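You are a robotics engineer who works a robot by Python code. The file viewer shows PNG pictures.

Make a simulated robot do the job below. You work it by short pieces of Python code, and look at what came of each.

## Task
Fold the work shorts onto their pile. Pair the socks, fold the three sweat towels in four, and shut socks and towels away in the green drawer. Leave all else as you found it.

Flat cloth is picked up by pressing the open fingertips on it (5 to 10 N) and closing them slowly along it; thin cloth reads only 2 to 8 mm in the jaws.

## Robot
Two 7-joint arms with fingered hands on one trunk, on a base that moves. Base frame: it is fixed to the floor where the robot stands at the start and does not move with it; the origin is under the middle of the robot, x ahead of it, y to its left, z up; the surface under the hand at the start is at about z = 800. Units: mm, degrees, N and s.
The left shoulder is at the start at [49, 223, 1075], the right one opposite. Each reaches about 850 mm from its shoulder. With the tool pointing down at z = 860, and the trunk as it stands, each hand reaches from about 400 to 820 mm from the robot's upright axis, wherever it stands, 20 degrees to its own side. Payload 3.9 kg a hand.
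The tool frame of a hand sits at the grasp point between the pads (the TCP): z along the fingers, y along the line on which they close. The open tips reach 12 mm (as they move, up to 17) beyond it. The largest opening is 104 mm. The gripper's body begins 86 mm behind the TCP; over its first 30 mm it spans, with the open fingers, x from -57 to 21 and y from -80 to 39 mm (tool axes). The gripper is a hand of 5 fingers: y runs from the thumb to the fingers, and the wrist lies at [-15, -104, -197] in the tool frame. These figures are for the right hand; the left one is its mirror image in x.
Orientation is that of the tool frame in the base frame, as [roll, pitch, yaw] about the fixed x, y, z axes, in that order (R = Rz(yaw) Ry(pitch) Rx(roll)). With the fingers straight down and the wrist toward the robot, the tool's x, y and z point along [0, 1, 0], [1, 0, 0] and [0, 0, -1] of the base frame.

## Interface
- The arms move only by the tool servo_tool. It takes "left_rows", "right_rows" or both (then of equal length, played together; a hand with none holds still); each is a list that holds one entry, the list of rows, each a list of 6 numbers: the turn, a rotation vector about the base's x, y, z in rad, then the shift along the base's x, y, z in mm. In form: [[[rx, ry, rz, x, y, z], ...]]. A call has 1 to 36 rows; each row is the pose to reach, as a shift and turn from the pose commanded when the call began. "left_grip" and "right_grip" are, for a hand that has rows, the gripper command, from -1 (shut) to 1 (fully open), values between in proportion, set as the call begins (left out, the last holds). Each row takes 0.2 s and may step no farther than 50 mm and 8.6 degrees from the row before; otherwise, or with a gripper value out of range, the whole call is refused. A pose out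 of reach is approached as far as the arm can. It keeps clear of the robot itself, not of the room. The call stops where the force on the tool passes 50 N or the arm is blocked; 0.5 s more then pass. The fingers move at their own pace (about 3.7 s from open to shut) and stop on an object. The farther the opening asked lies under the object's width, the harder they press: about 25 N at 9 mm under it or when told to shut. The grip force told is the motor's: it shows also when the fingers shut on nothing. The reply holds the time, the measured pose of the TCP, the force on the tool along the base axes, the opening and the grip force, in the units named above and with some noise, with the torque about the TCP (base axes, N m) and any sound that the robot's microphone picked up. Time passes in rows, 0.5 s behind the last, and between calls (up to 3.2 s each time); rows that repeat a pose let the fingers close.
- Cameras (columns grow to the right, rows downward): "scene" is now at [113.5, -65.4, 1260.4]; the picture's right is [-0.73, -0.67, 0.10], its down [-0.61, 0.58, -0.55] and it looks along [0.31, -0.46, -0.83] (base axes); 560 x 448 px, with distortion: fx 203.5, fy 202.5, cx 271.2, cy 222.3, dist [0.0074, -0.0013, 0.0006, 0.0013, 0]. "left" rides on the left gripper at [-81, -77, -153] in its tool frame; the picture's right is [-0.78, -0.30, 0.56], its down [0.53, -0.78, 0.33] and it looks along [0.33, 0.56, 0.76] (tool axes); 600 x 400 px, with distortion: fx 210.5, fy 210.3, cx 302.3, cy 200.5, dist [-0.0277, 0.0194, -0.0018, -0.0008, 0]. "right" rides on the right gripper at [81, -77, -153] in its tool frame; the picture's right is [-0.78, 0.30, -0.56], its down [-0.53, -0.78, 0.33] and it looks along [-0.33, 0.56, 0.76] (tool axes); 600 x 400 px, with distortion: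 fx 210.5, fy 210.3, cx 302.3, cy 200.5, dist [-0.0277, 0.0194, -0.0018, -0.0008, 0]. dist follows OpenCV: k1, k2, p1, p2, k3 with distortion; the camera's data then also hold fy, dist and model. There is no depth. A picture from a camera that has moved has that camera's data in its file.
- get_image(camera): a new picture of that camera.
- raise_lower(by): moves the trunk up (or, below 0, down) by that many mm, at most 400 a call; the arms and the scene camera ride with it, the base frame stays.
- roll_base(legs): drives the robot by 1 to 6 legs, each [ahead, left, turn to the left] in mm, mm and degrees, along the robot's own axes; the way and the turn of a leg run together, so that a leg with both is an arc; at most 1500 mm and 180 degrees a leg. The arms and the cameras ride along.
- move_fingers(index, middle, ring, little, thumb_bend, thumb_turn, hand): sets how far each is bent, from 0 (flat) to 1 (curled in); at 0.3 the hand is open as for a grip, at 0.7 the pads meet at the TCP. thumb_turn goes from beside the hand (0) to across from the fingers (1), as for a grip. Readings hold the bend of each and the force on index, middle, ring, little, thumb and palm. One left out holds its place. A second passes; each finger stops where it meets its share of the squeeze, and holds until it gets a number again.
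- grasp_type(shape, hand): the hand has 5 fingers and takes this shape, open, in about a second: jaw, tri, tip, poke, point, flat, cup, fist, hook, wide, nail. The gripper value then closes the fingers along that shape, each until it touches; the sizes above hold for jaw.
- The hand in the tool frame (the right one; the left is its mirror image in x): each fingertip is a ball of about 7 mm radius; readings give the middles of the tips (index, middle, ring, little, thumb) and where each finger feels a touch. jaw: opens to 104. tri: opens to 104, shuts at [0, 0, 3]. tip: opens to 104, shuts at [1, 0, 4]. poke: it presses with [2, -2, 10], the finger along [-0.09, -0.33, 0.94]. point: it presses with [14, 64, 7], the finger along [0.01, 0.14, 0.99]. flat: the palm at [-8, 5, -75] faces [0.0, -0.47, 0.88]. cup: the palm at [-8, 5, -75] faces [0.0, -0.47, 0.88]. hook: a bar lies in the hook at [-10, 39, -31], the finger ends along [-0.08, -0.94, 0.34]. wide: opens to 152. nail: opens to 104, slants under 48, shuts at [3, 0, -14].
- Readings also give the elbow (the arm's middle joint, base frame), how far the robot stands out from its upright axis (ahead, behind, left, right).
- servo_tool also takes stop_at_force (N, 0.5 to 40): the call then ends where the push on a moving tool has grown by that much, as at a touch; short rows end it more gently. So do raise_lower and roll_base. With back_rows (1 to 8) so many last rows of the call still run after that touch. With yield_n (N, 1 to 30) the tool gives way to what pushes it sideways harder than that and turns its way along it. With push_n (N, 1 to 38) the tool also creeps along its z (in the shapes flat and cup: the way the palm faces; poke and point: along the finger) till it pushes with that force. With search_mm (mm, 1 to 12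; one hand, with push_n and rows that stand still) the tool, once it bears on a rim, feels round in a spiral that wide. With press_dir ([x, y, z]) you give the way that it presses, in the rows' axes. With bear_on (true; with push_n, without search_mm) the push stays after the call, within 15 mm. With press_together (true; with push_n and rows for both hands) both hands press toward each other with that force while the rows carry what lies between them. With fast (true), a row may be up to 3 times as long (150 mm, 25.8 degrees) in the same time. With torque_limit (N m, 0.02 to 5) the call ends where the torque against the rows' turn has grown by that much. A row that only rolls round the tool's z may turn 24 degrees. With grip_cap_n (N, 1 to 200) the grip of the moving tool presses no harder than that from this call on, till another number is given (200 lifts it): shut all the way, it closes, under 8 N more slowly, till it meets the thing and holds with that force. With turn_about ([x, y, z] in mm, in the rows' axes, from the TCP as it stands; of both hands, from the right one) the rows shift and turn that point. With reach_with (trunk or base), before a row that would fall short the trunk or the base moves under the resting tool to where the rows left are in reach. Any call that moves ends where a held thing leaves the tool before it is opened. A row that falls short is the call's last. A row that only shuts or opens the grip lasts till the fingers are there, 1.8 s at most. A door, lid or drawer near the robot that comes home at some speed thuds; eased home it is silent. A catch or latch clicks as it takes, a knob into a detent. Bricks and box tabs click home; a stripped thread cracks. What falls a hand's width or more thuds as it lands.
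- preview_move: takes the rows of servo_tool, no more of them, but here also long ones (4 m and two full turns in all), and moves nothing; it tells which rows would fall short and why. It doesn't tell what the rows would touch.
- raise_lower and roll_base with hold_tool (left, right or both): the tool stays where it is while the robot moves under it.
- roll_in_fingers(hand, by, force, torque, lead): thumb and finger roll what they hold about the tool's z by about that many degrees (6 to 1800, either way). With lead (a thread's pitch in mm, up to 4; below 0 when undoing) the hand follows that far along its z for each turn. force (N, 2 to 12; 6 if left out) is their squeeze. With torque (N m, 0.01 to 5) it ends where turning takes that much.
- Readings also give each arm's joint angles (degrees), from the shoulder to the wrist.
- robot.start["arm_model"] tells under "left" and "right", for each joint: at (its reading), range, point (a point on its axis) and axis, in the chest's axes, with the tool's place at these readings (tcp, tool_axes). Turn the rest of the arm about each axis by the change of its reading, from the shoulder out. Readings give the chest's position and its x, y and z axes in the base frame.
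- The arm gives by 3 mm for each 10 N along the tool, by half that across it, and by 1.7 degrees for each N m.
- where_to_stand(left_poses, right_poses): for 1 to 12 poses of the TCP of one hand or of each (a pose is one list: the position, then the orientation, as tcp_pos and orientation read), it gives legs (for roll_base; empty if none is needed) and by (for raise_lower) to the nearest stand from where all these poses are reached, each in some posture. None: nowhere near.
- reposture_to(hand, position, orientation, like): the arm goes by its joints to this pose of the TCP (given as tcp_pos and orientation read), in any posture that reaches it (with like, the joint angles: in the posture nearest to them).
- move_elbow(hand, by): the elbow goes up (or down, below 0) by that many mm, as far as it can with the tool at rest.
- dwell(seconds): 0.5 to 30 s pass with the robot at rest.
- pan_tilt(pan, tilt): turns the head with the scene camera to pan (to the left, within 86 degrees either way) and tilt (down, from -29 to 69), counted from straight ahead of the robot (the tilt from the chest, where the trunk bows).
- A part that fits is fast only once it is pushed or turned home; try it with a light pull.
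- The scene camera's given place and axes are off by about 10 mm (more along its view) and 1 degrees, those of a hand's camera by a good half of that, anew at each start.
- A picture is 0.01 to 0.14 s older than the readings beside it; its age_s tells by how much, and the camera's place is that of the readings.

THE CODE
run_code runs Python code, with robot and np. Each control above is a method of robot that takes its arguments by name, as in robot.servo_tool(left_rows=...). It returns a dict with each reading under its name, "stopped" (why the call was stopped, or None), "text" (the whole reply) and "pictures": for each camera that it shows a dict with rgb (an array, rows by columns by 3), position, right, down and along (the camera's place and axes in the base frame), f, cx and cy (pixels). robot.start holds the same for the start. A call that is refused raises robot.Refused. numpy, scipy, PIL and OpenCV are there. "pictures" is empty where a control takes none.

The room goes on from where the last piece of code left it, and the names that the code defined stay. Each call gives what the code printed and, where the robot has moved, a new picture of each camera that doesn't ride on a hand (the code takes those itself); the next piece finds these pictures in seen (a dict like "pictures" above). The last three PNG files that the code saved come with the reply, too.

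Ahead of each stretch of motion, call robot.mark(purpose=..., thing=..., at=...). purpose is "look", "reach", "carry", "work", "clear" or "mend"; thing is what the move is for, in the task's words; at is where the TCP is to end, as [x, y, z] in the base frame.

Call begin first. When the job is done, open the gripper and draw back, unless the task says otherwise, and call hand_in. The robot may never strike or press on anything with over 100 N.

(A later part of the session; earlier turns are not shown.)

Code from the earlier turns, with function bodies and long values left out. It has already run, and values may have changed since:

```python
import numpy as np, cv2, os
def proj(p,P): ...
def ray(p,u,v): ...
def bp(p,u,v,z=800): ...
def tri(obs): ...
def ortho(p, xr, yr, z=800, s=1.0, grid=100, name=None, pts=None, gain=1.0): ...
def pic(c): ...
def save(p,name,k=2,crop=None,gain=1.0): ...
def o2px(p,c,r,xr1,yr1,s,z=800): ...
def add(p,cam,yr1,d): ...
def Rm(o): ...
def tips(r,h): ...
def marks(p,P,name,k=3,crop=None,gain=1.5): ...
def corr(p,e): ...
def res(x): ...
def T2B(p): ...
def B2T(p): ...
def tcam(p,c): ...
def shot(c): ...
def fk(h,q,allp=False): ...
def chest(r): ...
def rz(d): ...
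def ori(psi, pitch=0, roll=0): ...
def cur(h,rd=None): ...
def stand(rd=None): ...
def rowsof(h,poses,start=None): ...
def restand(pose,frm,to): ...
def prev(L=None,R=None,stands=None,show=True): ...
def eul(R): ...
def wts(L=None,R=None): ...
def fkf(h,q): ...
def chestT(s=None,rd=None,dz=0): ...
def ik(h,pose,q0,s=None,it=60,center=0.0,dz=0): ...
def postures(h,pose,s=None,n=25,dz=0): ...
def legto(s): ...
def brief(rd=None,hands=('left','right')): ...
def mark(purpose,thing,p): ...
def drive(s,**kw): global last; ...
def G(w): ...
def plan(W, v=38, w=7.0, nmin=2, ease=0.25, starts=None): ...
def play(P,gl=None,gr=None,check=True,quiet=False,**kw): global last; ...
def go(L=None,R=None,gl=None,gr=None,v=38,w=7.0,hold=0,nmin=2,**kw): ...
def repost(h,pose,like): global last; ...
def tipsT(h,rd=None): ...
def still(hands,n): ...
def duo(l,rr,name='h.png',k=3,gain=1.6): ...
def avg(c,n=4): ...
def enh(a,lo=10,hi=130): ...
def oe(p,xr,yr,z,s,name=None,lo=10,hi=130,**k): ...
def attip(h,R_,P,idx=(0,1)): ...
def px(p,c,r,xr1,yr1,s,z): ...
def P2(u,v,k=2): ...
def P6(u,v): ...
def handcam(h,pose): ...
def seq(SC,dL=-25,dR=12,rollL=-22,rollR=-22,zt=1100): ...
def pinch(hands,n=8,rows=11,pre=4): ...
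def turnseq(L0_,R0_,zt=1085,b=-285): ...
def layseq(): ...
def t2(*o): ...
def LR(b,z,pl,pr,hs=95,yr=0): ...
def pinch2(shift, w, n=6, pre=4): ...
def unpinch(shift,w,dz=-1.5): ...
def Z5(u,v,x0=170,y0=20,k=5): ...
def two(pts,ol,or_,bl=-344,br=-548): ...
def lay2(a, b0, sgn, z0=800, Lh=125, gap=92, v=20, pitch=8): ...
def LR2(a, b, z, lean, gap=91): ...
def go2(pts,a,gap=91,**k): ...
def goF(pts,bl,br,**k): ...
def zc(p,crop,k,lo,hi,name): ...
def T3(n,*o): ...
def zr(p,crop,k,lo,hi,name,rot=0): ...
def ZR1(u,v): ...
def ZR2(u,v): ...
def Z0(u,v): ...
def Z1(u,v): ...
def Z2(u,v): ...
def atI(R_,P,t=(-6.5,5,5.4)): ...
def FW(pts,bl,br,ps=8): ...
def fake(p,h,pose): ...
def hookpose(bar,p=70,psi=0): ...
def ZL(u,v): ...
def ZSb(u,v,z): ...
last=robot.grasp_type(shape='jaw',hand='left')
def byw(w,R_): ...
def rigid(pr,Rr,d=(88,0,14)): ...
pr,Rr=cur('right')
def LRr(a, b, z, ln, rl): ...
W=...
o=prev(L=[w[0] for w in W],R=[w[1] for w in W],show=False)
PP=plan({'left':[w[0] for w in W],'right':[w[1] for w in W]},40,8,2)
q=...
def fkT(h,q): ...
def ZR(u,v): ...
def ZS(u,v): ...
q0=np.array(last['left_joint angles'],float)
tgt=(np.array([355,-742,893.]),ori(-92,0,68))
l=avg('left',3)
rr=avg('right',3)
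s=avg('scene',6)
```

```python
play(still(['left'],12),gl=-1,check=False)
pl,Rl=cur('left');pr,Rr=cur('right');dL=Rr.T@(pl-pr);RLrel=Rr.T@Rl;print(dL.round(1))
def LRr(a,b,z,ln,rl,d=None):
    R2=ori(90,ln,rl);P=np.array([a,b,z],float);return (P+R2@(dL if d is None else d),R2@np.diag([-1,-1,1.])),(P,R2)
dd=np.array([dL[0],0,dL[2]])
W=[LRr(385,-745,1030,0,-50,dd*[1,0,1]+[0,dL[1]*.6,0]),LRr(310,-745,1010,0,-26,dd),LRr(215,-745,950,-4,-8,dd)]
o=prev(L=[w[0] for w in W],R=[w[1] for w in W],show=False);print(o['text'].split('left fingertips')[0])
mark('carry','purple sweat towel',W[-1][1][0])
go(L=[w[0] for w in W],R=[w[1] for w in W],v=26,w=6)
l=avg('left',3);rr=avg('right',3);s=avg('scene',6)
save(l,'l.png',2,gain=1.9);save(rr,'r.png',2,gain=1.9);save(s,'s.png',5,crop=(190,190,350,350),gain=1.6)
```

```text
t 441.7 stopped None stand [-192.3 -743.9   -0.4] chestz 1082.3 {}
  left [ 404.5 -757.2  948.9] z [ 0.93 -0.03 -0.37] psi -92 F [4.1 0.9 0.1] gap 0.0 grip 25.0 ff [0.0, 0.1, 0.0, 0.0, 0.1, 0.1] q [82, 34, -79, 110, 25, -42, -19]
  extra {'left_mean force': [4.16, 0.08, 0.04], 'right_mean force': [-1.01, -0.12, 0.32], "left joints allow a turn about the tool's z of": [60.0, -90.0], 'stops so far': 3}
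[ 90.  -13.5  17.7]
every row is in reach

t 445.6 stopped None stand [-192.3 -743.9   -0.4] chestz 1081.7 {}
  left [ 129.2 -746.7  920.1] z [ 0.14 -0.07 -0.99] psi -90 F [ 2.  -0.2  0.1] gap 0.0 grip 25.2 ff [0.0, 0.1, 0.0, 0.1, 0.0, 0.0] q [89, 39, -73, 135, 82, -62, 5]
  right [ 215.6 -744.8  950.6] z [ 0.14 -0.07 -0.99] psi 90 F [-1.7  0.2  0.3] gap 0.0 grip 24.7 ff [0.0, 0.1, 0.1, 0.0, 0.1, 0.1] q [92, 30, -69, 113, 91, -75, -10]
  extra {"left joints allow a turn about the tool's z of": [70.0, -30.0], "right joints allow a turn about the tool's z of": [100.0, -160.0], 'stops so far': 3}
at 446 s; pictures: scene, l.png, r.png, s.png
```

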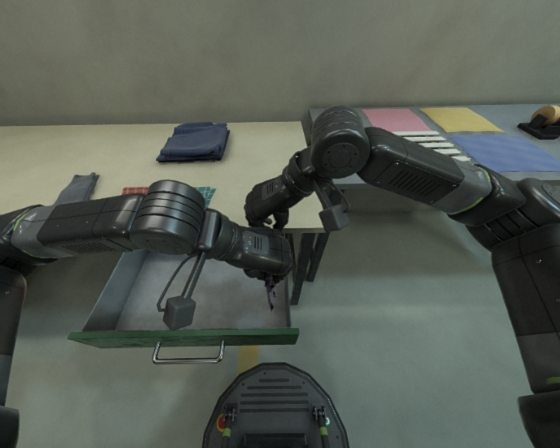

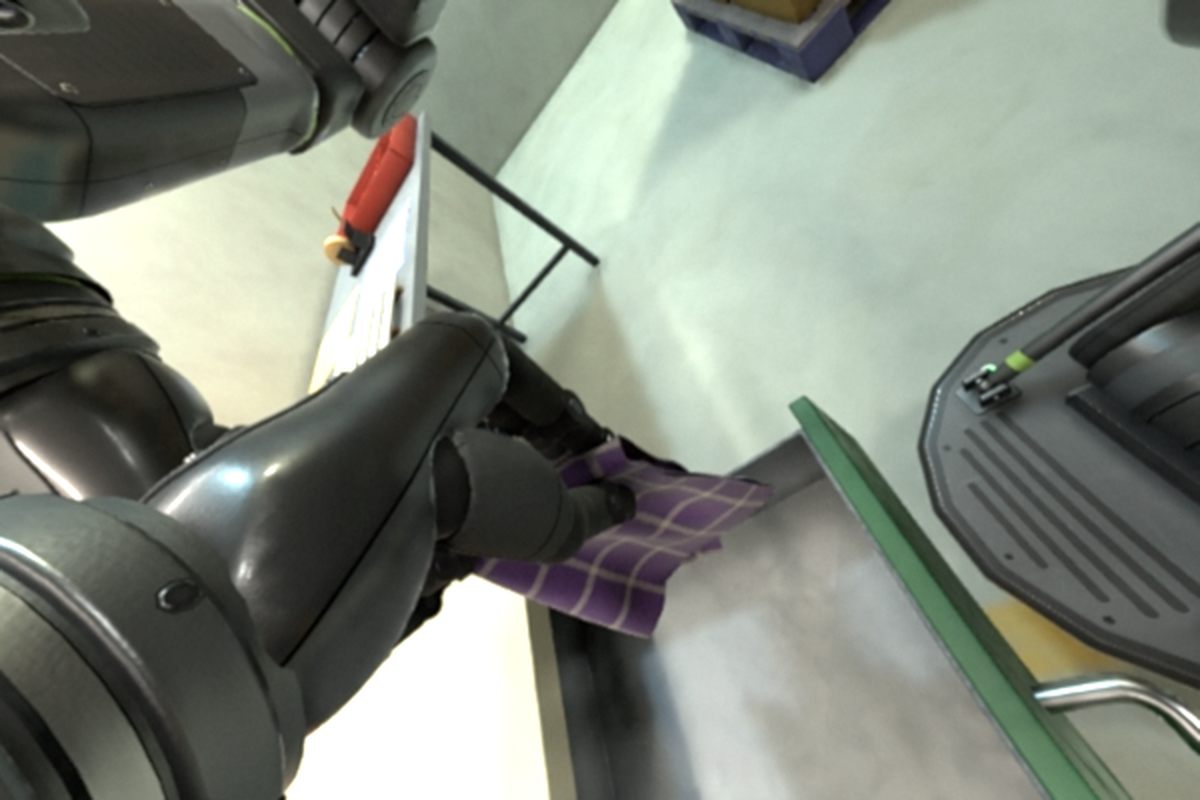

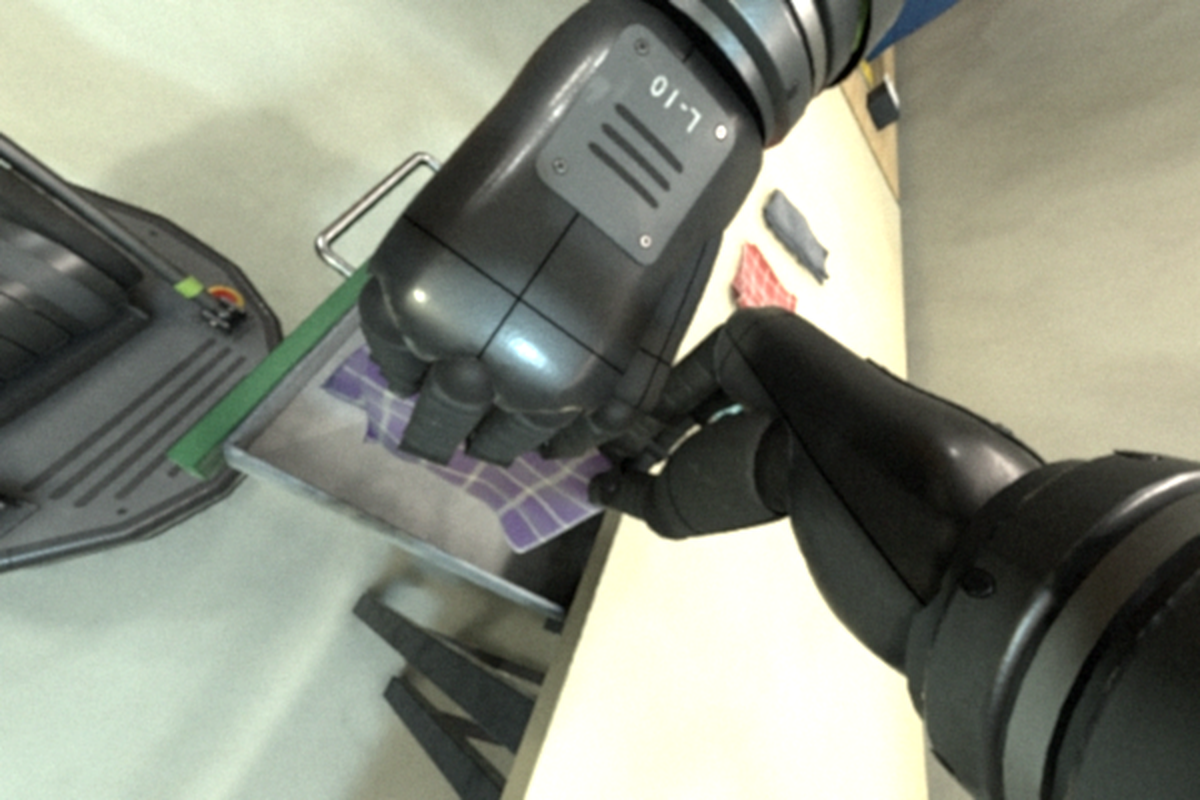

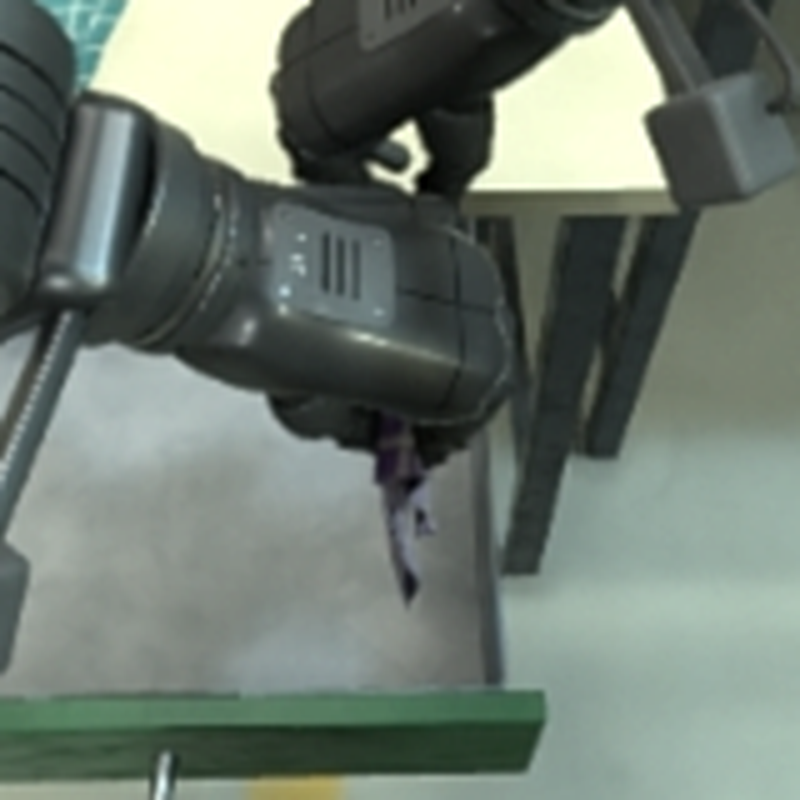

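```python
l=avg('left',8);rr=avg('right',8);s=avg('scene',8)
zr(l,(275,205,395,325),8,5,130,'l.png');zr(rr,(150,165,310,285),7,5,140,'r.png');zr(s,(255,265,290,320),18,10,150,'s.png')
```

```text
at 446 s; pictures: l.png, r.png, s.png
```

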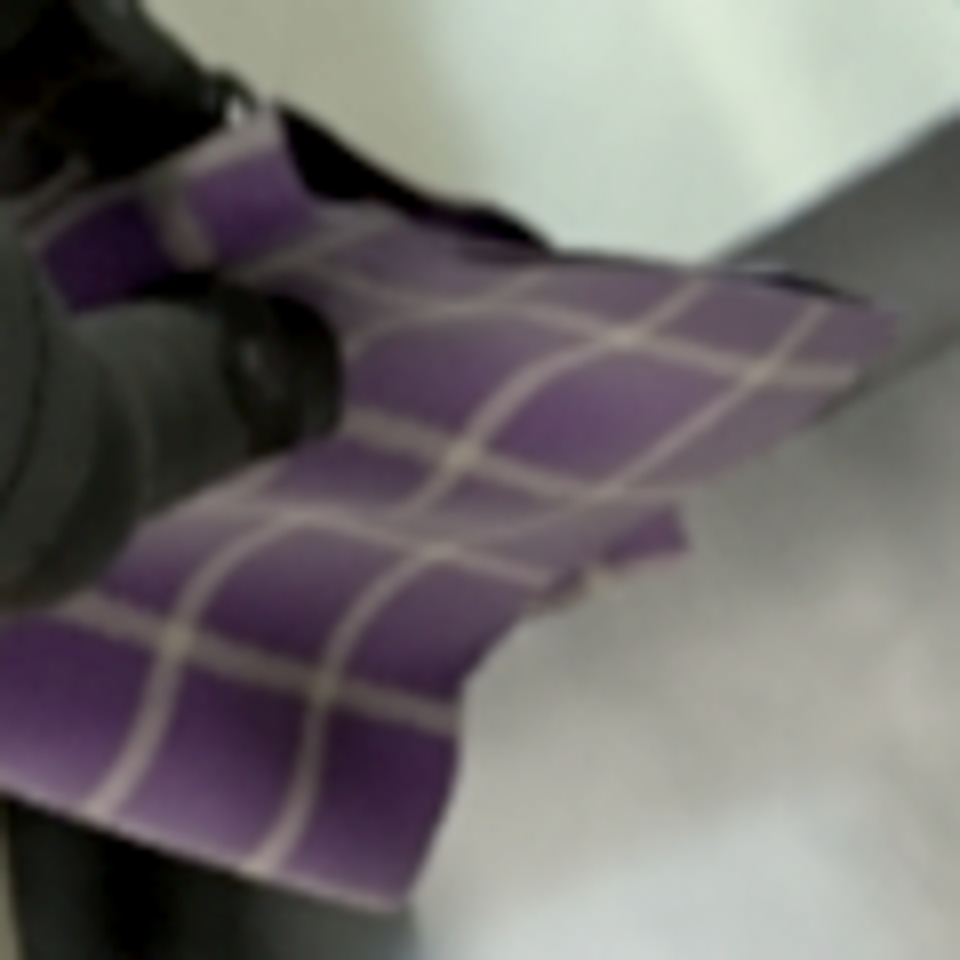

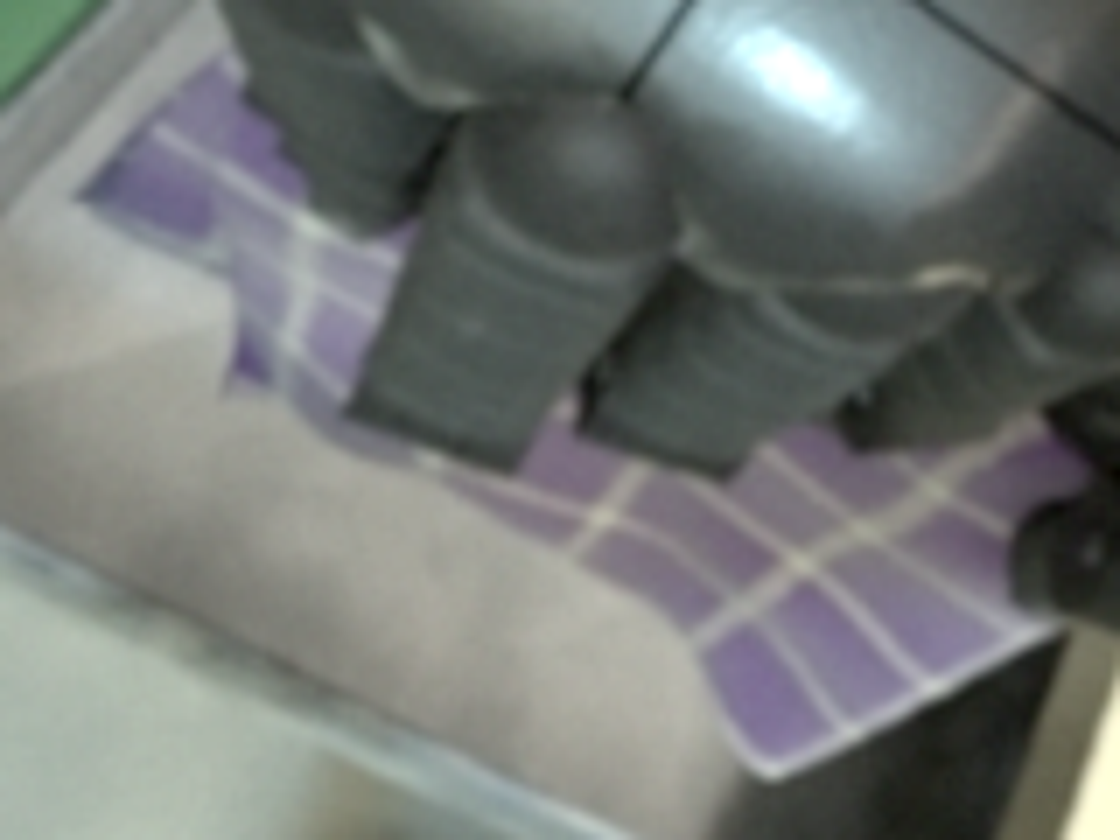

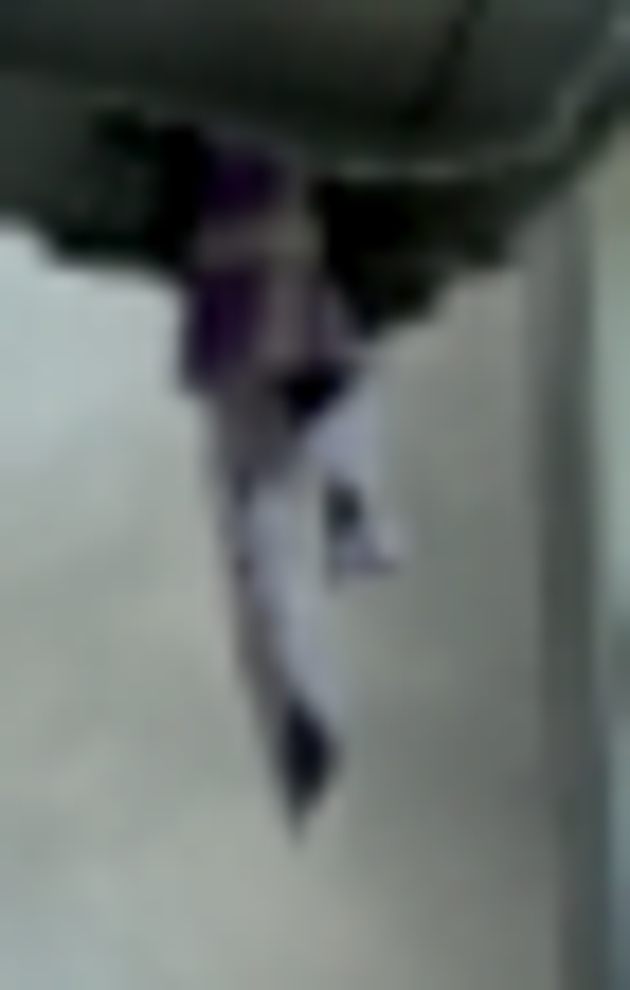

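```python
def ZL(u,v): return (l,275+u/8-.5,205+v/8-.5)
def ZR(u,v): return (rr,150+u/7-.5,165+v/7-.5)
def ZS(u,v): return (s,255+u/18-.5,265+v/18-.5)
T3('tip1',ZL(905,315),ZR(78,195));T3('tip1',ZL(905,315),ZS(297,845))
T3('tip2',ZL(692,548),ZR(222,398));T3('tip2',ZL(692,548),ZS(335,580))
T3('tip3',ZR(222,398),ZS(400,565))
T3('ridge end',ZL(270,105),ZS(300,370))
print('left fold1 corner',[bp(l,275+405/8,205+910/8,z).round() for z in (810,825,840)],'right',[bp(rr,150+770/7,165+778/7,z).round() for z in (810,825,840)])
```

```text
tip1 [  98. -743.  819.] [1.3 1.3]
tip1 [  97. -745.  815.] [0.9 0.9]
tip2 [ 147. -745.  786.] [11.2 11.2]
tip2 [ 158. -748.  762.] [8.9 8.9]
tip3 [ 135. -757.  807.] [1.5 1.5]
ridge end [ 104. -746.  942.] [1. 1.]
left fold1 corner [array([ 215., -702.,  810.]), array([ 204., -700.,  825.]), array([ 193., -697.,  840.])] right [array([ 263., -770.,  810.]), array([ 255., -772.,  825.]), array([ 247., -775.,  840.])]
at 446 s; pictures: none, as the robot has not moved
```

```python
def LRd(a,b,z,ln,ph,sg=1):
    off=18*np.array([0,sg*np.sin(np.radians(ph)),-np.cos(np.radians(ph))])
    return (np.array([a-90,b,z])+off,ori(-90,-ln)),(np.array([a,b,z],float),ori(90,ln))
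W=[LRd(225,-620,915,4,0),LRd(228,-490,870,14,5),LRd(228,-440,825,20,10),LRd(228,-455,793,24,20),LRd(228,-497,776,24,35),LRd(228,-542,752,24,50),LRd(228,-582,719,24,70),LRd(228,-612,688,24,88)]
o=prev(L=[w[0] for w in W],R=[w[1] for w in W],show=False);print(o['text'].split('left fingertips')[0])
ql=np.array(last['left_joint angles'],float);qr=np.array(last['right_joint angles'],float)
for w in W:
    ql,e,m,el=ik('left',w[0],ql,center=.05);qr,e2,m2,el2=ik('right',w[1],qr,center=.05);print(ql.round(),round(e),el.round(),qr.round(),round(e2),el2.round())
```

```text
every row is in reach

[ 86.  59. -71. 132. 101. -69. -18.] 0 [  45. -251. 1045.] [ 87.  13. -73.  97.  88. -65. -10.] 0 [  173. -1023.  1025.]
[ 80.  77. -72. 130. 101. -75. -39.] 0 [ -45. -206. 1053.] [ 80.  -4. -76.  80.  81. -51. -14.] 0 [ 167. -928.  985.]
[ 74.  81. -74. 127.  94. -74. -45.] 0 [ -68. -200. 1051.] [ 74. -10. -78.  70.  81. -42. -23.] 0 [ 148. -892.  951.]
[ 71.  76. -76. 127.  85. -74. -39.] 0 [ -46. -208. 1034.] [ 67.  -6. -77.  72.  82. -37. -29.] 0 [ 137. -914.  918.]
[ 69.  69. -77. 128.  80. -74. -32.] 0 [ -16. -222. 1015.] [ 64.   1. -76.  79.  81. -38. -31.] 0 [ 131. -954.  901.]
[ 68.  61. -80. 128.  74. -74. -24.] 0 [  16. -244.  991.] [ 60.   8. -74.  83.  83. -39. -36.] 0 [ 116. -993.  881.]
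[ 65.  54. -82. 125.  68. -74. -19.] 0 [  41. -270.  965.] [ 54.  13. -71.  85.  85. -40. -44.] 0 [   94. -1021.   860.]
[ 63.  48. -84. 122.  63. -73. -16.] 0 [  56. -294.  943.] [ 49.  15. -68.  84.  88. -41. -52.] 0 [   73. -1038.   843.]
at 446 s; pictures: scene
```

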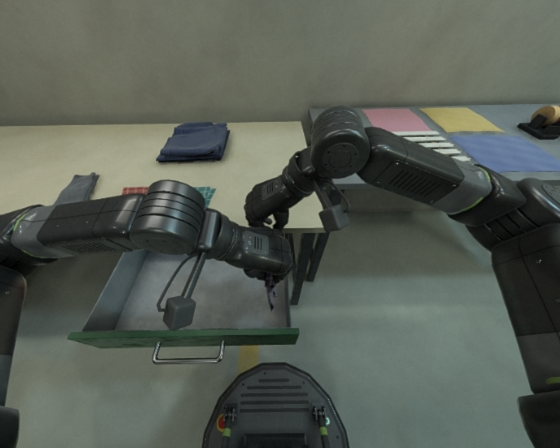

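```python
W=[LRd(225,-620,915,4,0),LRd(228,-490,870,14,5),LRd(228,-440,825,20,10),LRd(228,-455,793,24,20),LRd(228,-497,776,24,35),LRd(228,-542,752,24,50),LRd(228,-582,719,22,70),LRd(228,-612,689,21,88)]
mark('carry','purple sweat towel',W[-1][1][0])
go(L=[w[0] for w in W],R=[w[1] for w in W],v=24,w=6)
print({k:B2T(np.array(v)).round() for k,v in last.items() if k.endswith('_elbow')})
l=avg('left',4);rr=avg('right',4);s=avg('scene',6)
save(l,'l.png',2,gain=2.0);save(rr,'r.png',2,gain=2.0);ortho(s,(60,360),(-800,-290),z=663,s=2,name='s.png',gain=1.7,grid=50)
```

```text
t 451.2 stopped None stand [-192.4 -743.9   -0.4] chestz 1081.2 {}
  left [ 137.5 -595.4  688. ] z [-0.    0.36 -0.93] psi -90 F [ 3.4 -1.1 -1.3] gap 0.0 grip 25.3 ff [0.0, 0.1, 0.0, 0.0, 0.0, 0.1] q [66, 50, -87, 122, 66, -68, -17]
  right [ 226.5 -611.2  689.5] z [-0.    0.36 -0.93] psi 90 F [-3.3  1.3  2.1] gap 0.0 grip 25.1 ff [0.0, 0.0, 0.0, 0.0, 0.0, 0.0] q [61, 17, -84, 85, 94, -32, -46]
  extra {"left joints allow a turn about the tool's z of": [80.0, -90.0], "right joints allow a turn about the tool's z of": [0.0, -140.0], 'stops so far': 3}
{'left_elbow': array([  53., -287.,  957.]), 'right_elbow': array([  110., -1049.,   889.])}
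at 451 s; pictures: scene, l.png, r.png, s.png
```

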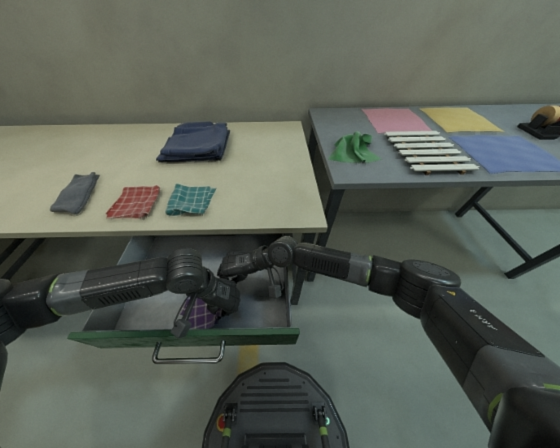

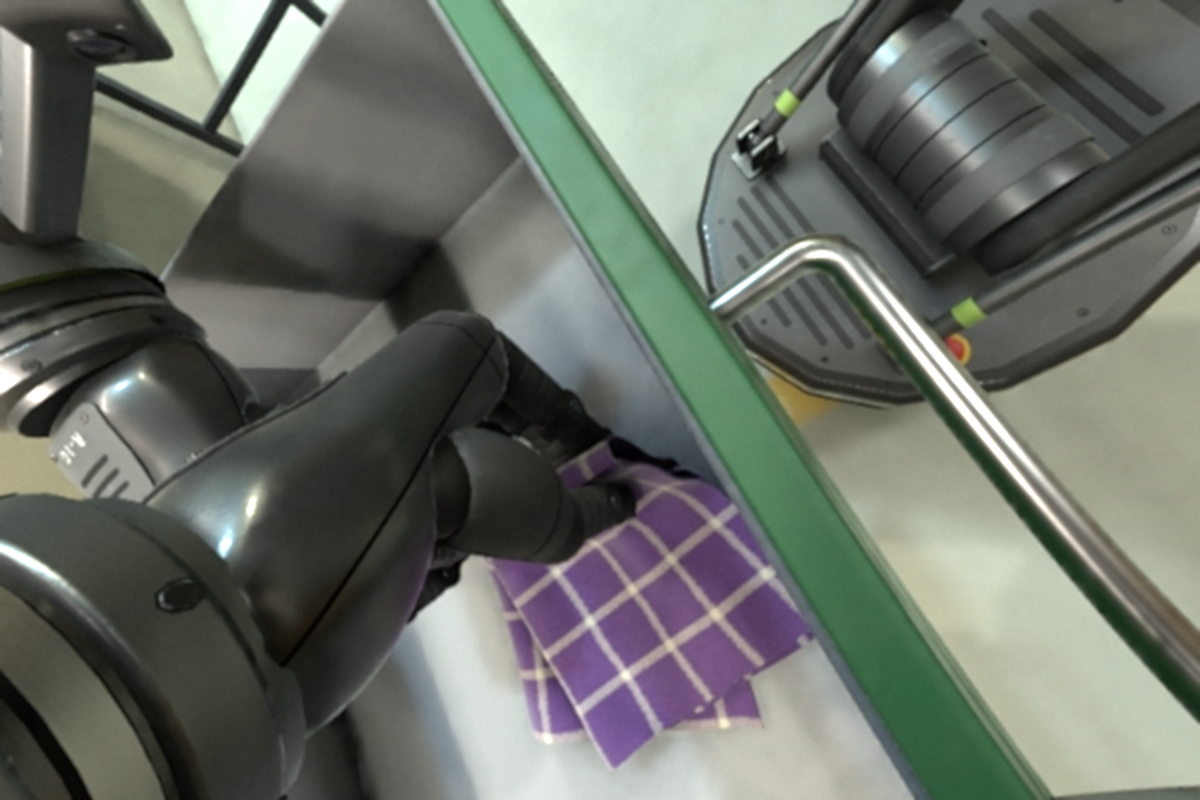

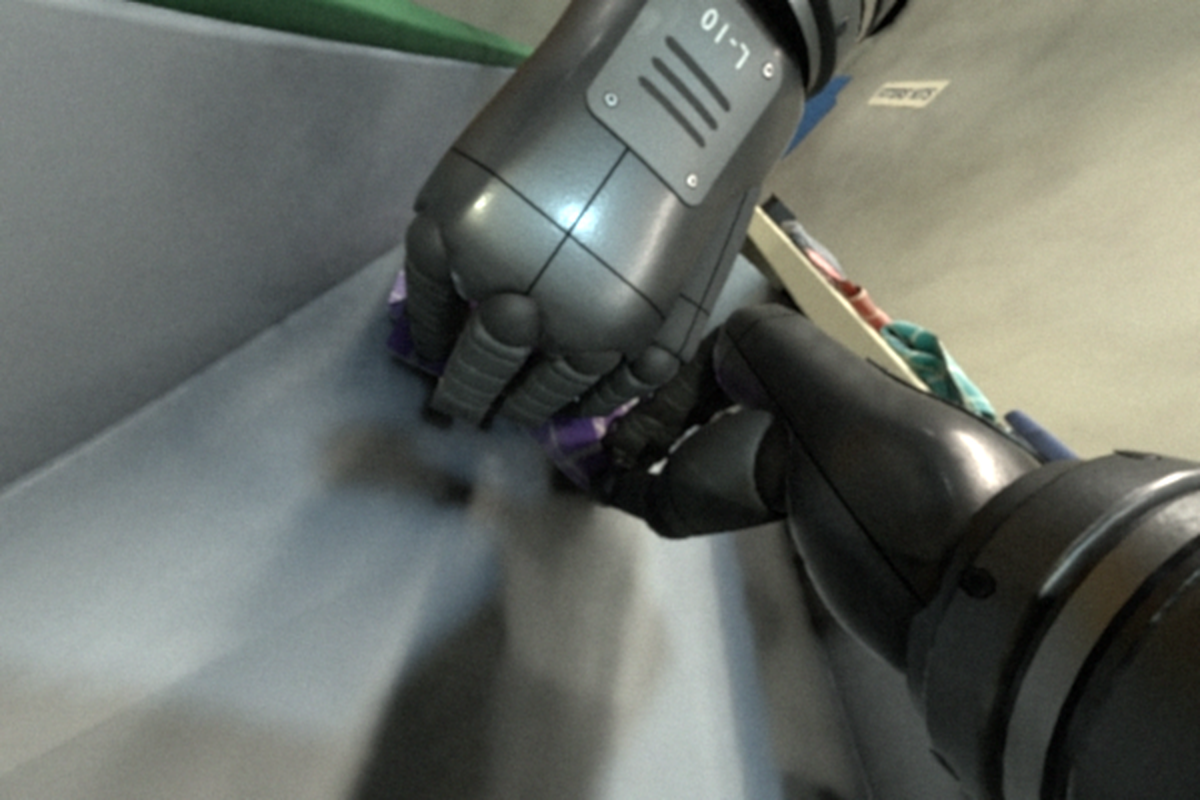

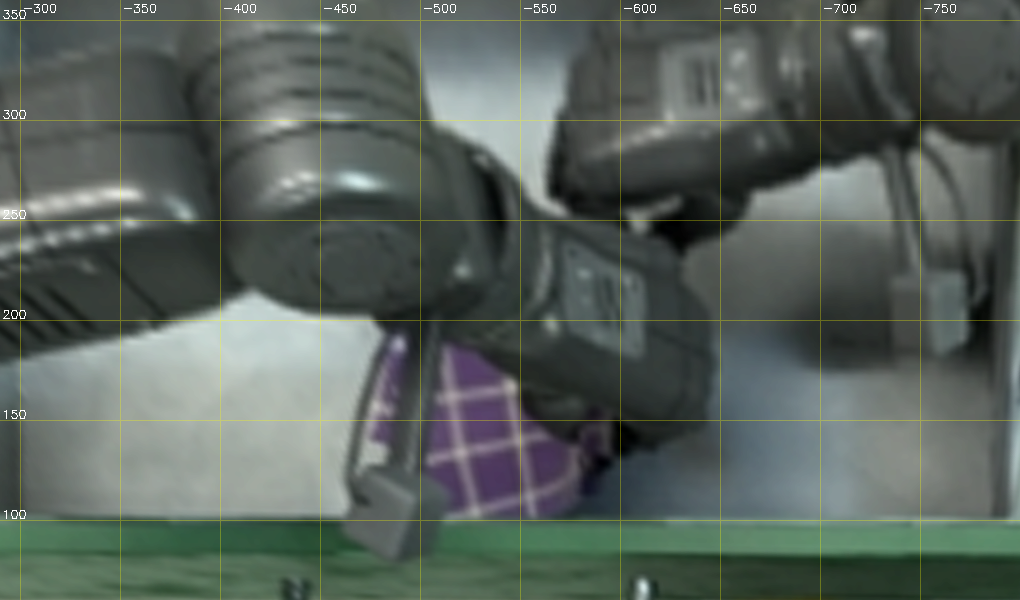

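```python
mark('clear','purple sweat towel',[150,-540,770])
unpinch({'left':4},30,dz=0)
pl,Rl=cur('left')
go(L=[(pl+[0,0,25],Rl),([140,-555,750],ori(-90,-12,0))],v=18)
l=avg('left',6);s=avg('scene',6)
save(l,'l0.png',3,crop=(180,150,480,400),gain=2.0);ortho(l,(60,300),(-660,-420),z=664,s=4,name='l.png',gain=2.0,grid=50)
```

```text
t 453.6 stopped None stand [-192.3 -743.9   -0.4] chestz 1081.2 {}
  left [ 136.8 -597.5  687.7] z [-0.    0.36 -0.93] psi -90 F [0.4 0.7 0.2] gap 29.3 grip 0.1 ff [0.0, 0.0, 0.1, 0.0, 0.0, 0.0] q [66, 50, -87, 122, 65, -68, -16]
  extra {"left joints allow a turn about the tool's z of": [80.0, -90.0], 'stops so far': 3}
t 455.3 stopped None stand [-192.3 -743.9   -0.4] chestz 1081.2 {}
  left [ 140.9 -555.7  751. ] z [ 0.    0.2  -0.98] psi -90 F [0.5 0.4 0. ] gap 29.0 grip 0.1 ff [0.1, 0.0, 0.1, 0.0, 0.0, 0.0] q [68, 64, -79, 127, 83, -63, -31]
  extra {"left joints allow a turn about the tool's z of": [190.0, -50.0], 'stops so far': 3}
at 455 s; pictures: scene, l0.png, l.png
```

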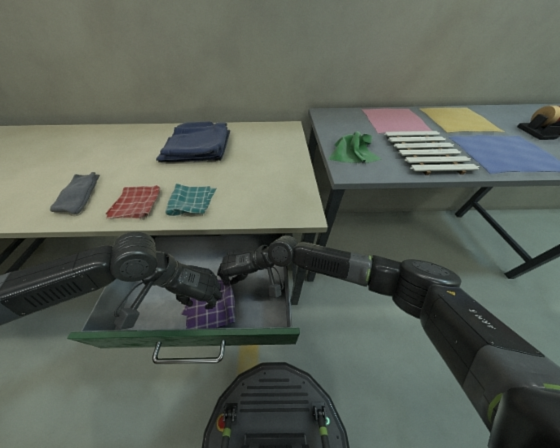

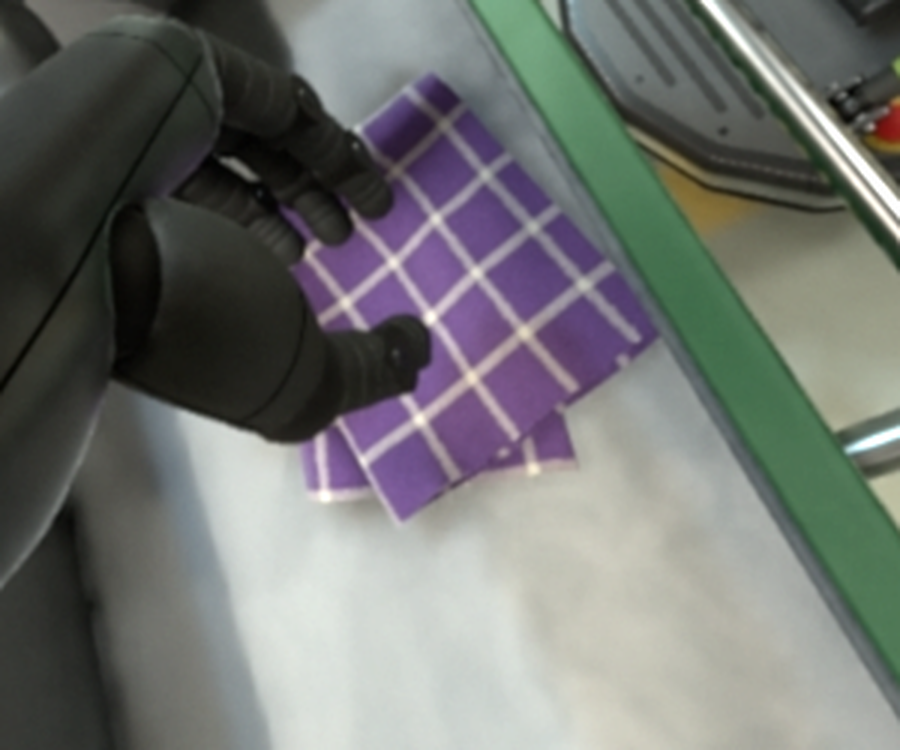

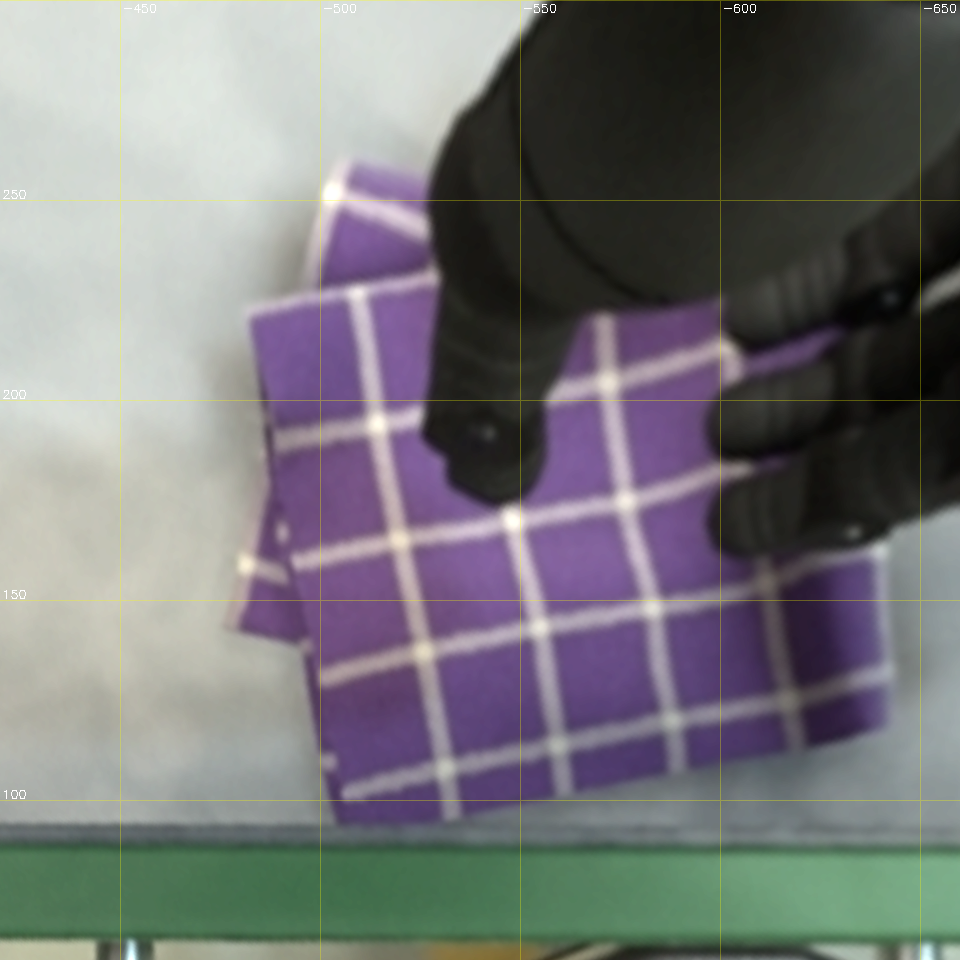

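```python
pr,Rr=cur('right')
mark('mend','purple sweat towel (square the corners)',[268,-668,686])
go(R=[([250,-640,687],ori(86,12,-3)),([270,-668,686],ori(80,4,-6))],L=[([160,-545,765],ori(-55,-5,0)),([175,-535,760],ori(-20,0,0))],gl=G(44),v=14,w=6)
l=avg('left',6);rr=avg('right',6);s=avg('scene',6)
save(l,'l0.png',2,gain=2.0);ortho(l,(90,330),(-720,-480),z=664,s=4,name='l.png',gain=2.0,grid=50);ortho(rr,(90,330),(-720,-480),z=664,s=4,name='r.png',gain=2.0,grid=50)
```

```text
t 458.1 stopped None stand [-192.3 -743.9   -0.4] chestz 1081.9 {}
  left [ 174.  -534.8  759.3] z [-0.01 -0.   -1.  ] psi -20 F [0.3 0.2 0.2] gap 42.0 grip 0.1 ff [0.0, 0.1, 0.0, 0.1, 0.1, 0.0] q [56, 73, -75, 140, 32, -60, 58]
  right [ 270.1 -668.1  685.4] z [ 0.12  0.05 -0.99] psi 80 F [-0.5 -0.3  0.6] gap 0.0 grip 25.0 ff [0.0, 0.0, 0.0, 0.0, 0.0, 0.1] q [71, 20, -92, 90, 66, -38, -10]
  extra {"left joints allow a turn about the tool's z of": [240.0, -100.0], "right joints allow a turn about the tool's z of": [130.0, -150.0], 'stops so far': 3}
at 458 s; pictures: scene, l0.png, l.png, r.png
```

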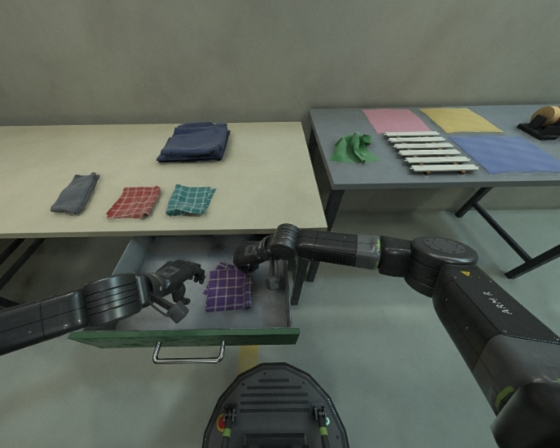

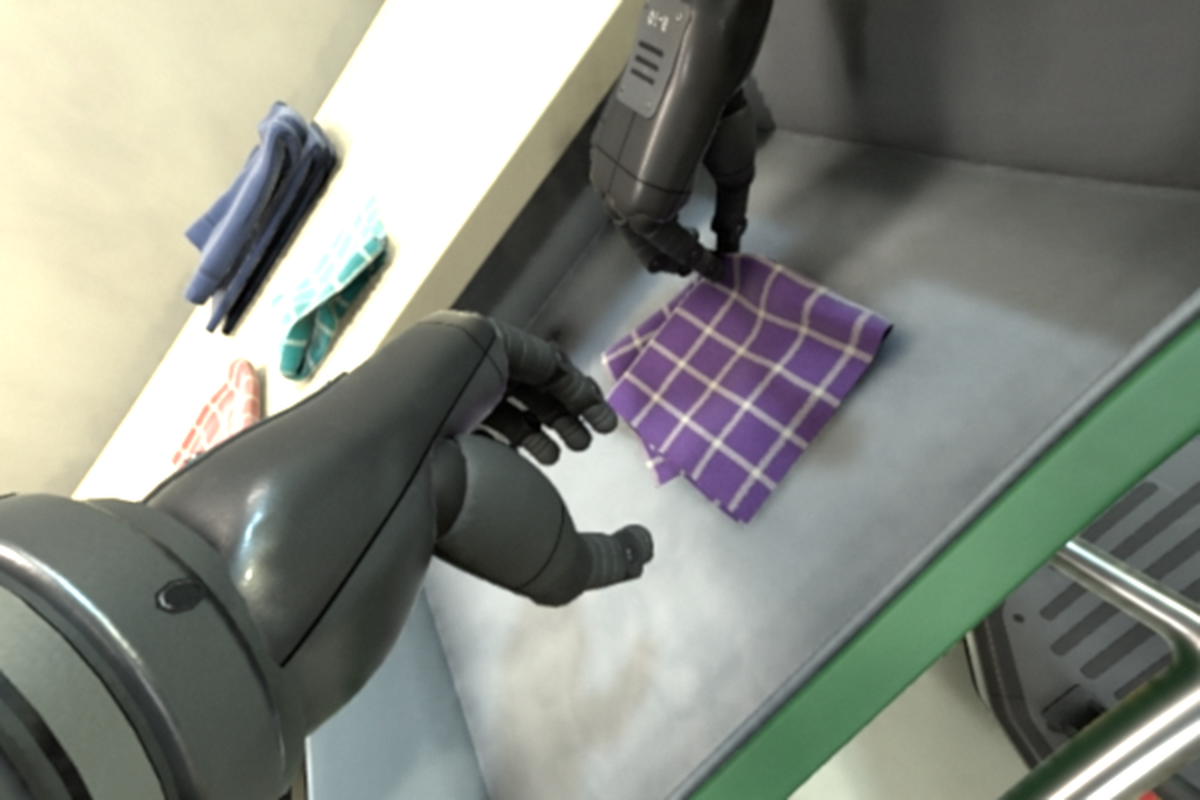

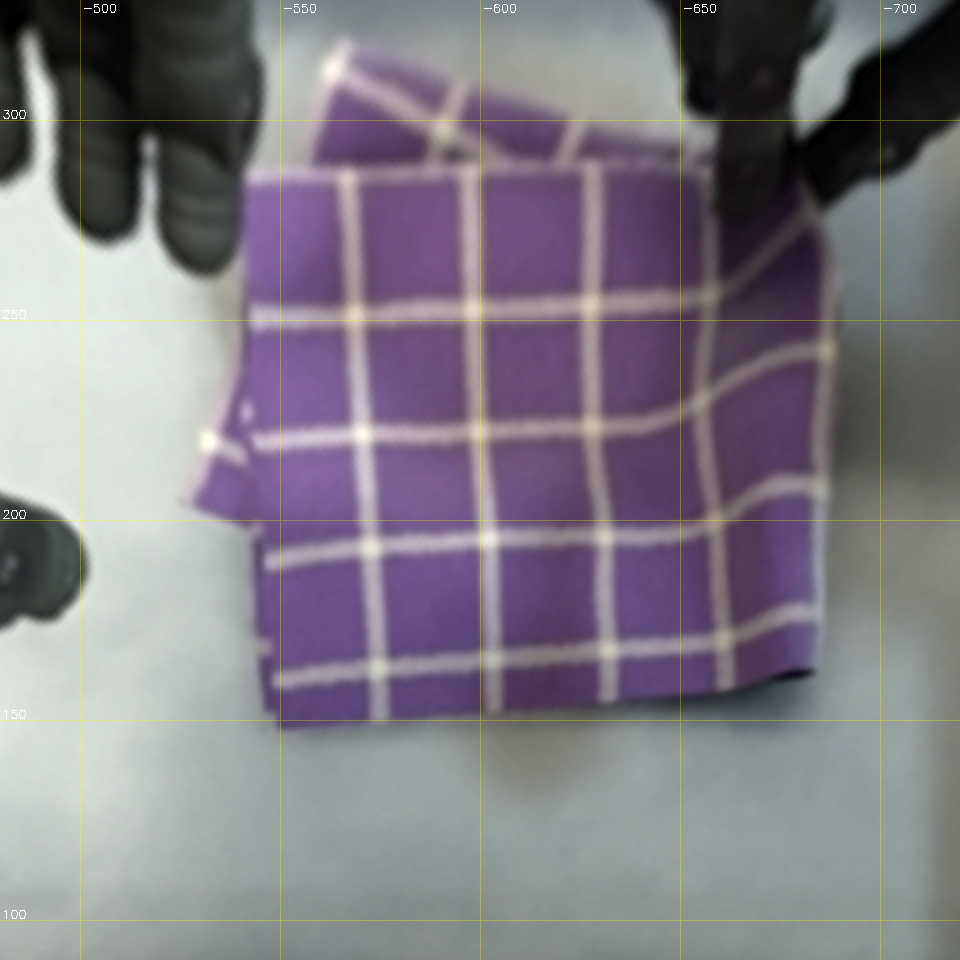

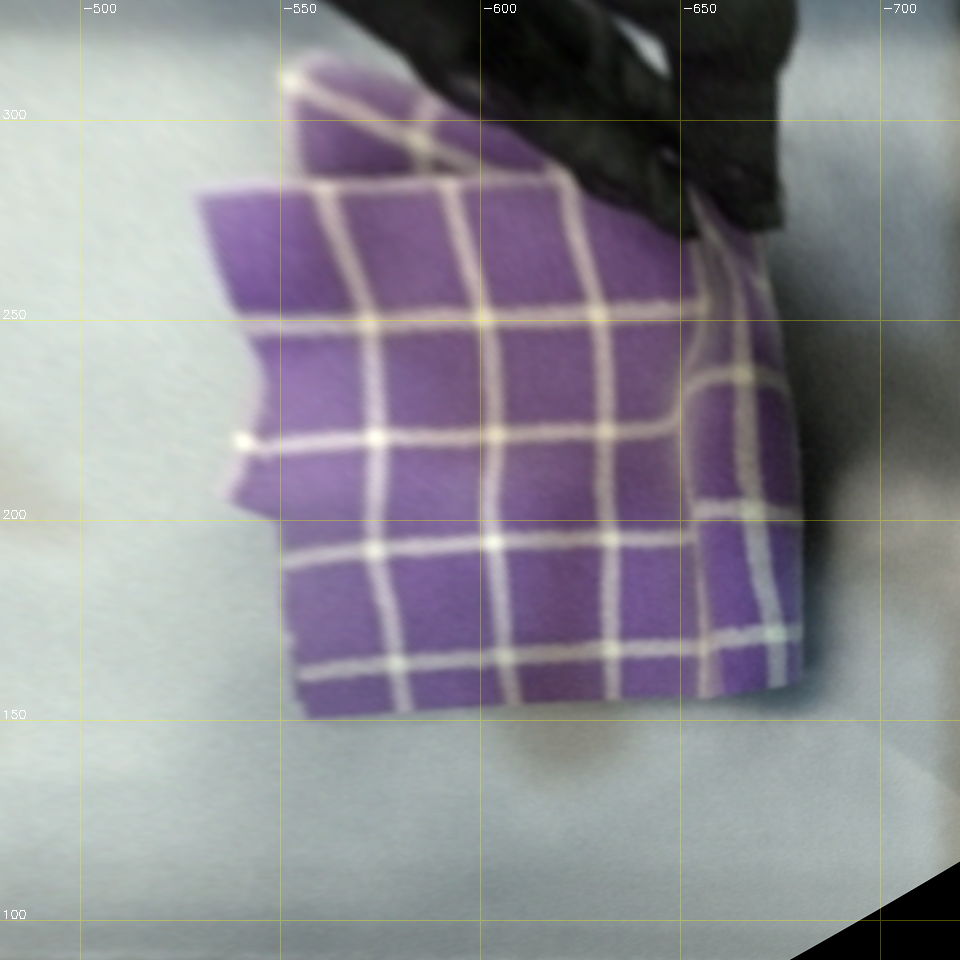

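```python
brief()
ps=avg('scene',6);pl=avg('left',6);pr=avg('right',6)
save(ps,'s.png',2);save(pl,'l.png',2);save(pr,'r.png',2)
print(tipsT('left').round());print(tipsT('right').round())
```

```text
t 458.1 stopped None stand [-192.3 -743.9   -0.4] chestz 1081.9 {}
  left [ 174.  -534.8  759.3] z [-0.01 -0.   -1.  ] psi -20 F [0.3 0.2 0.2] gap 42.0 grip 0.1 ff [0.0, 0.1, 0.0, 0.1, 0.1, 0.0] q [56, 73, -75, 140, 32, -60, 58]
  right [ 270.1 -668.1  685.4] z [ 0.12  0.05 -0.99] psi 80 F [-0.5 -0.3  0.6] gap 0.0 grip 25.0 ff [0.0, 0.0, 0.0, 0.0, 0.0, 0.1] q [71, 20, -92, 90, 66, -38, -10]
  extra {"left joints allow a turn about the tool's z of": [240.0, -100.0], "right joints allow a turn about the tool's z of": [130.0, -150.0], 'stops so far': 3}
[[ 200. -550.  755.]
 [ 205. -535.  755.]
 [ 212. -519.  759.]
 [ 219. -506.  771.]
 [ 146. -525.  756.]]
[[ 265. -661.  680.]
 [ 282. -665.  682.]
 [ 298. -673.  688.]
 [ 311. -675.  702.]
 [ 270. -677.  681.]]
at 458 s; pictures: s.png, l.png, r.png
```

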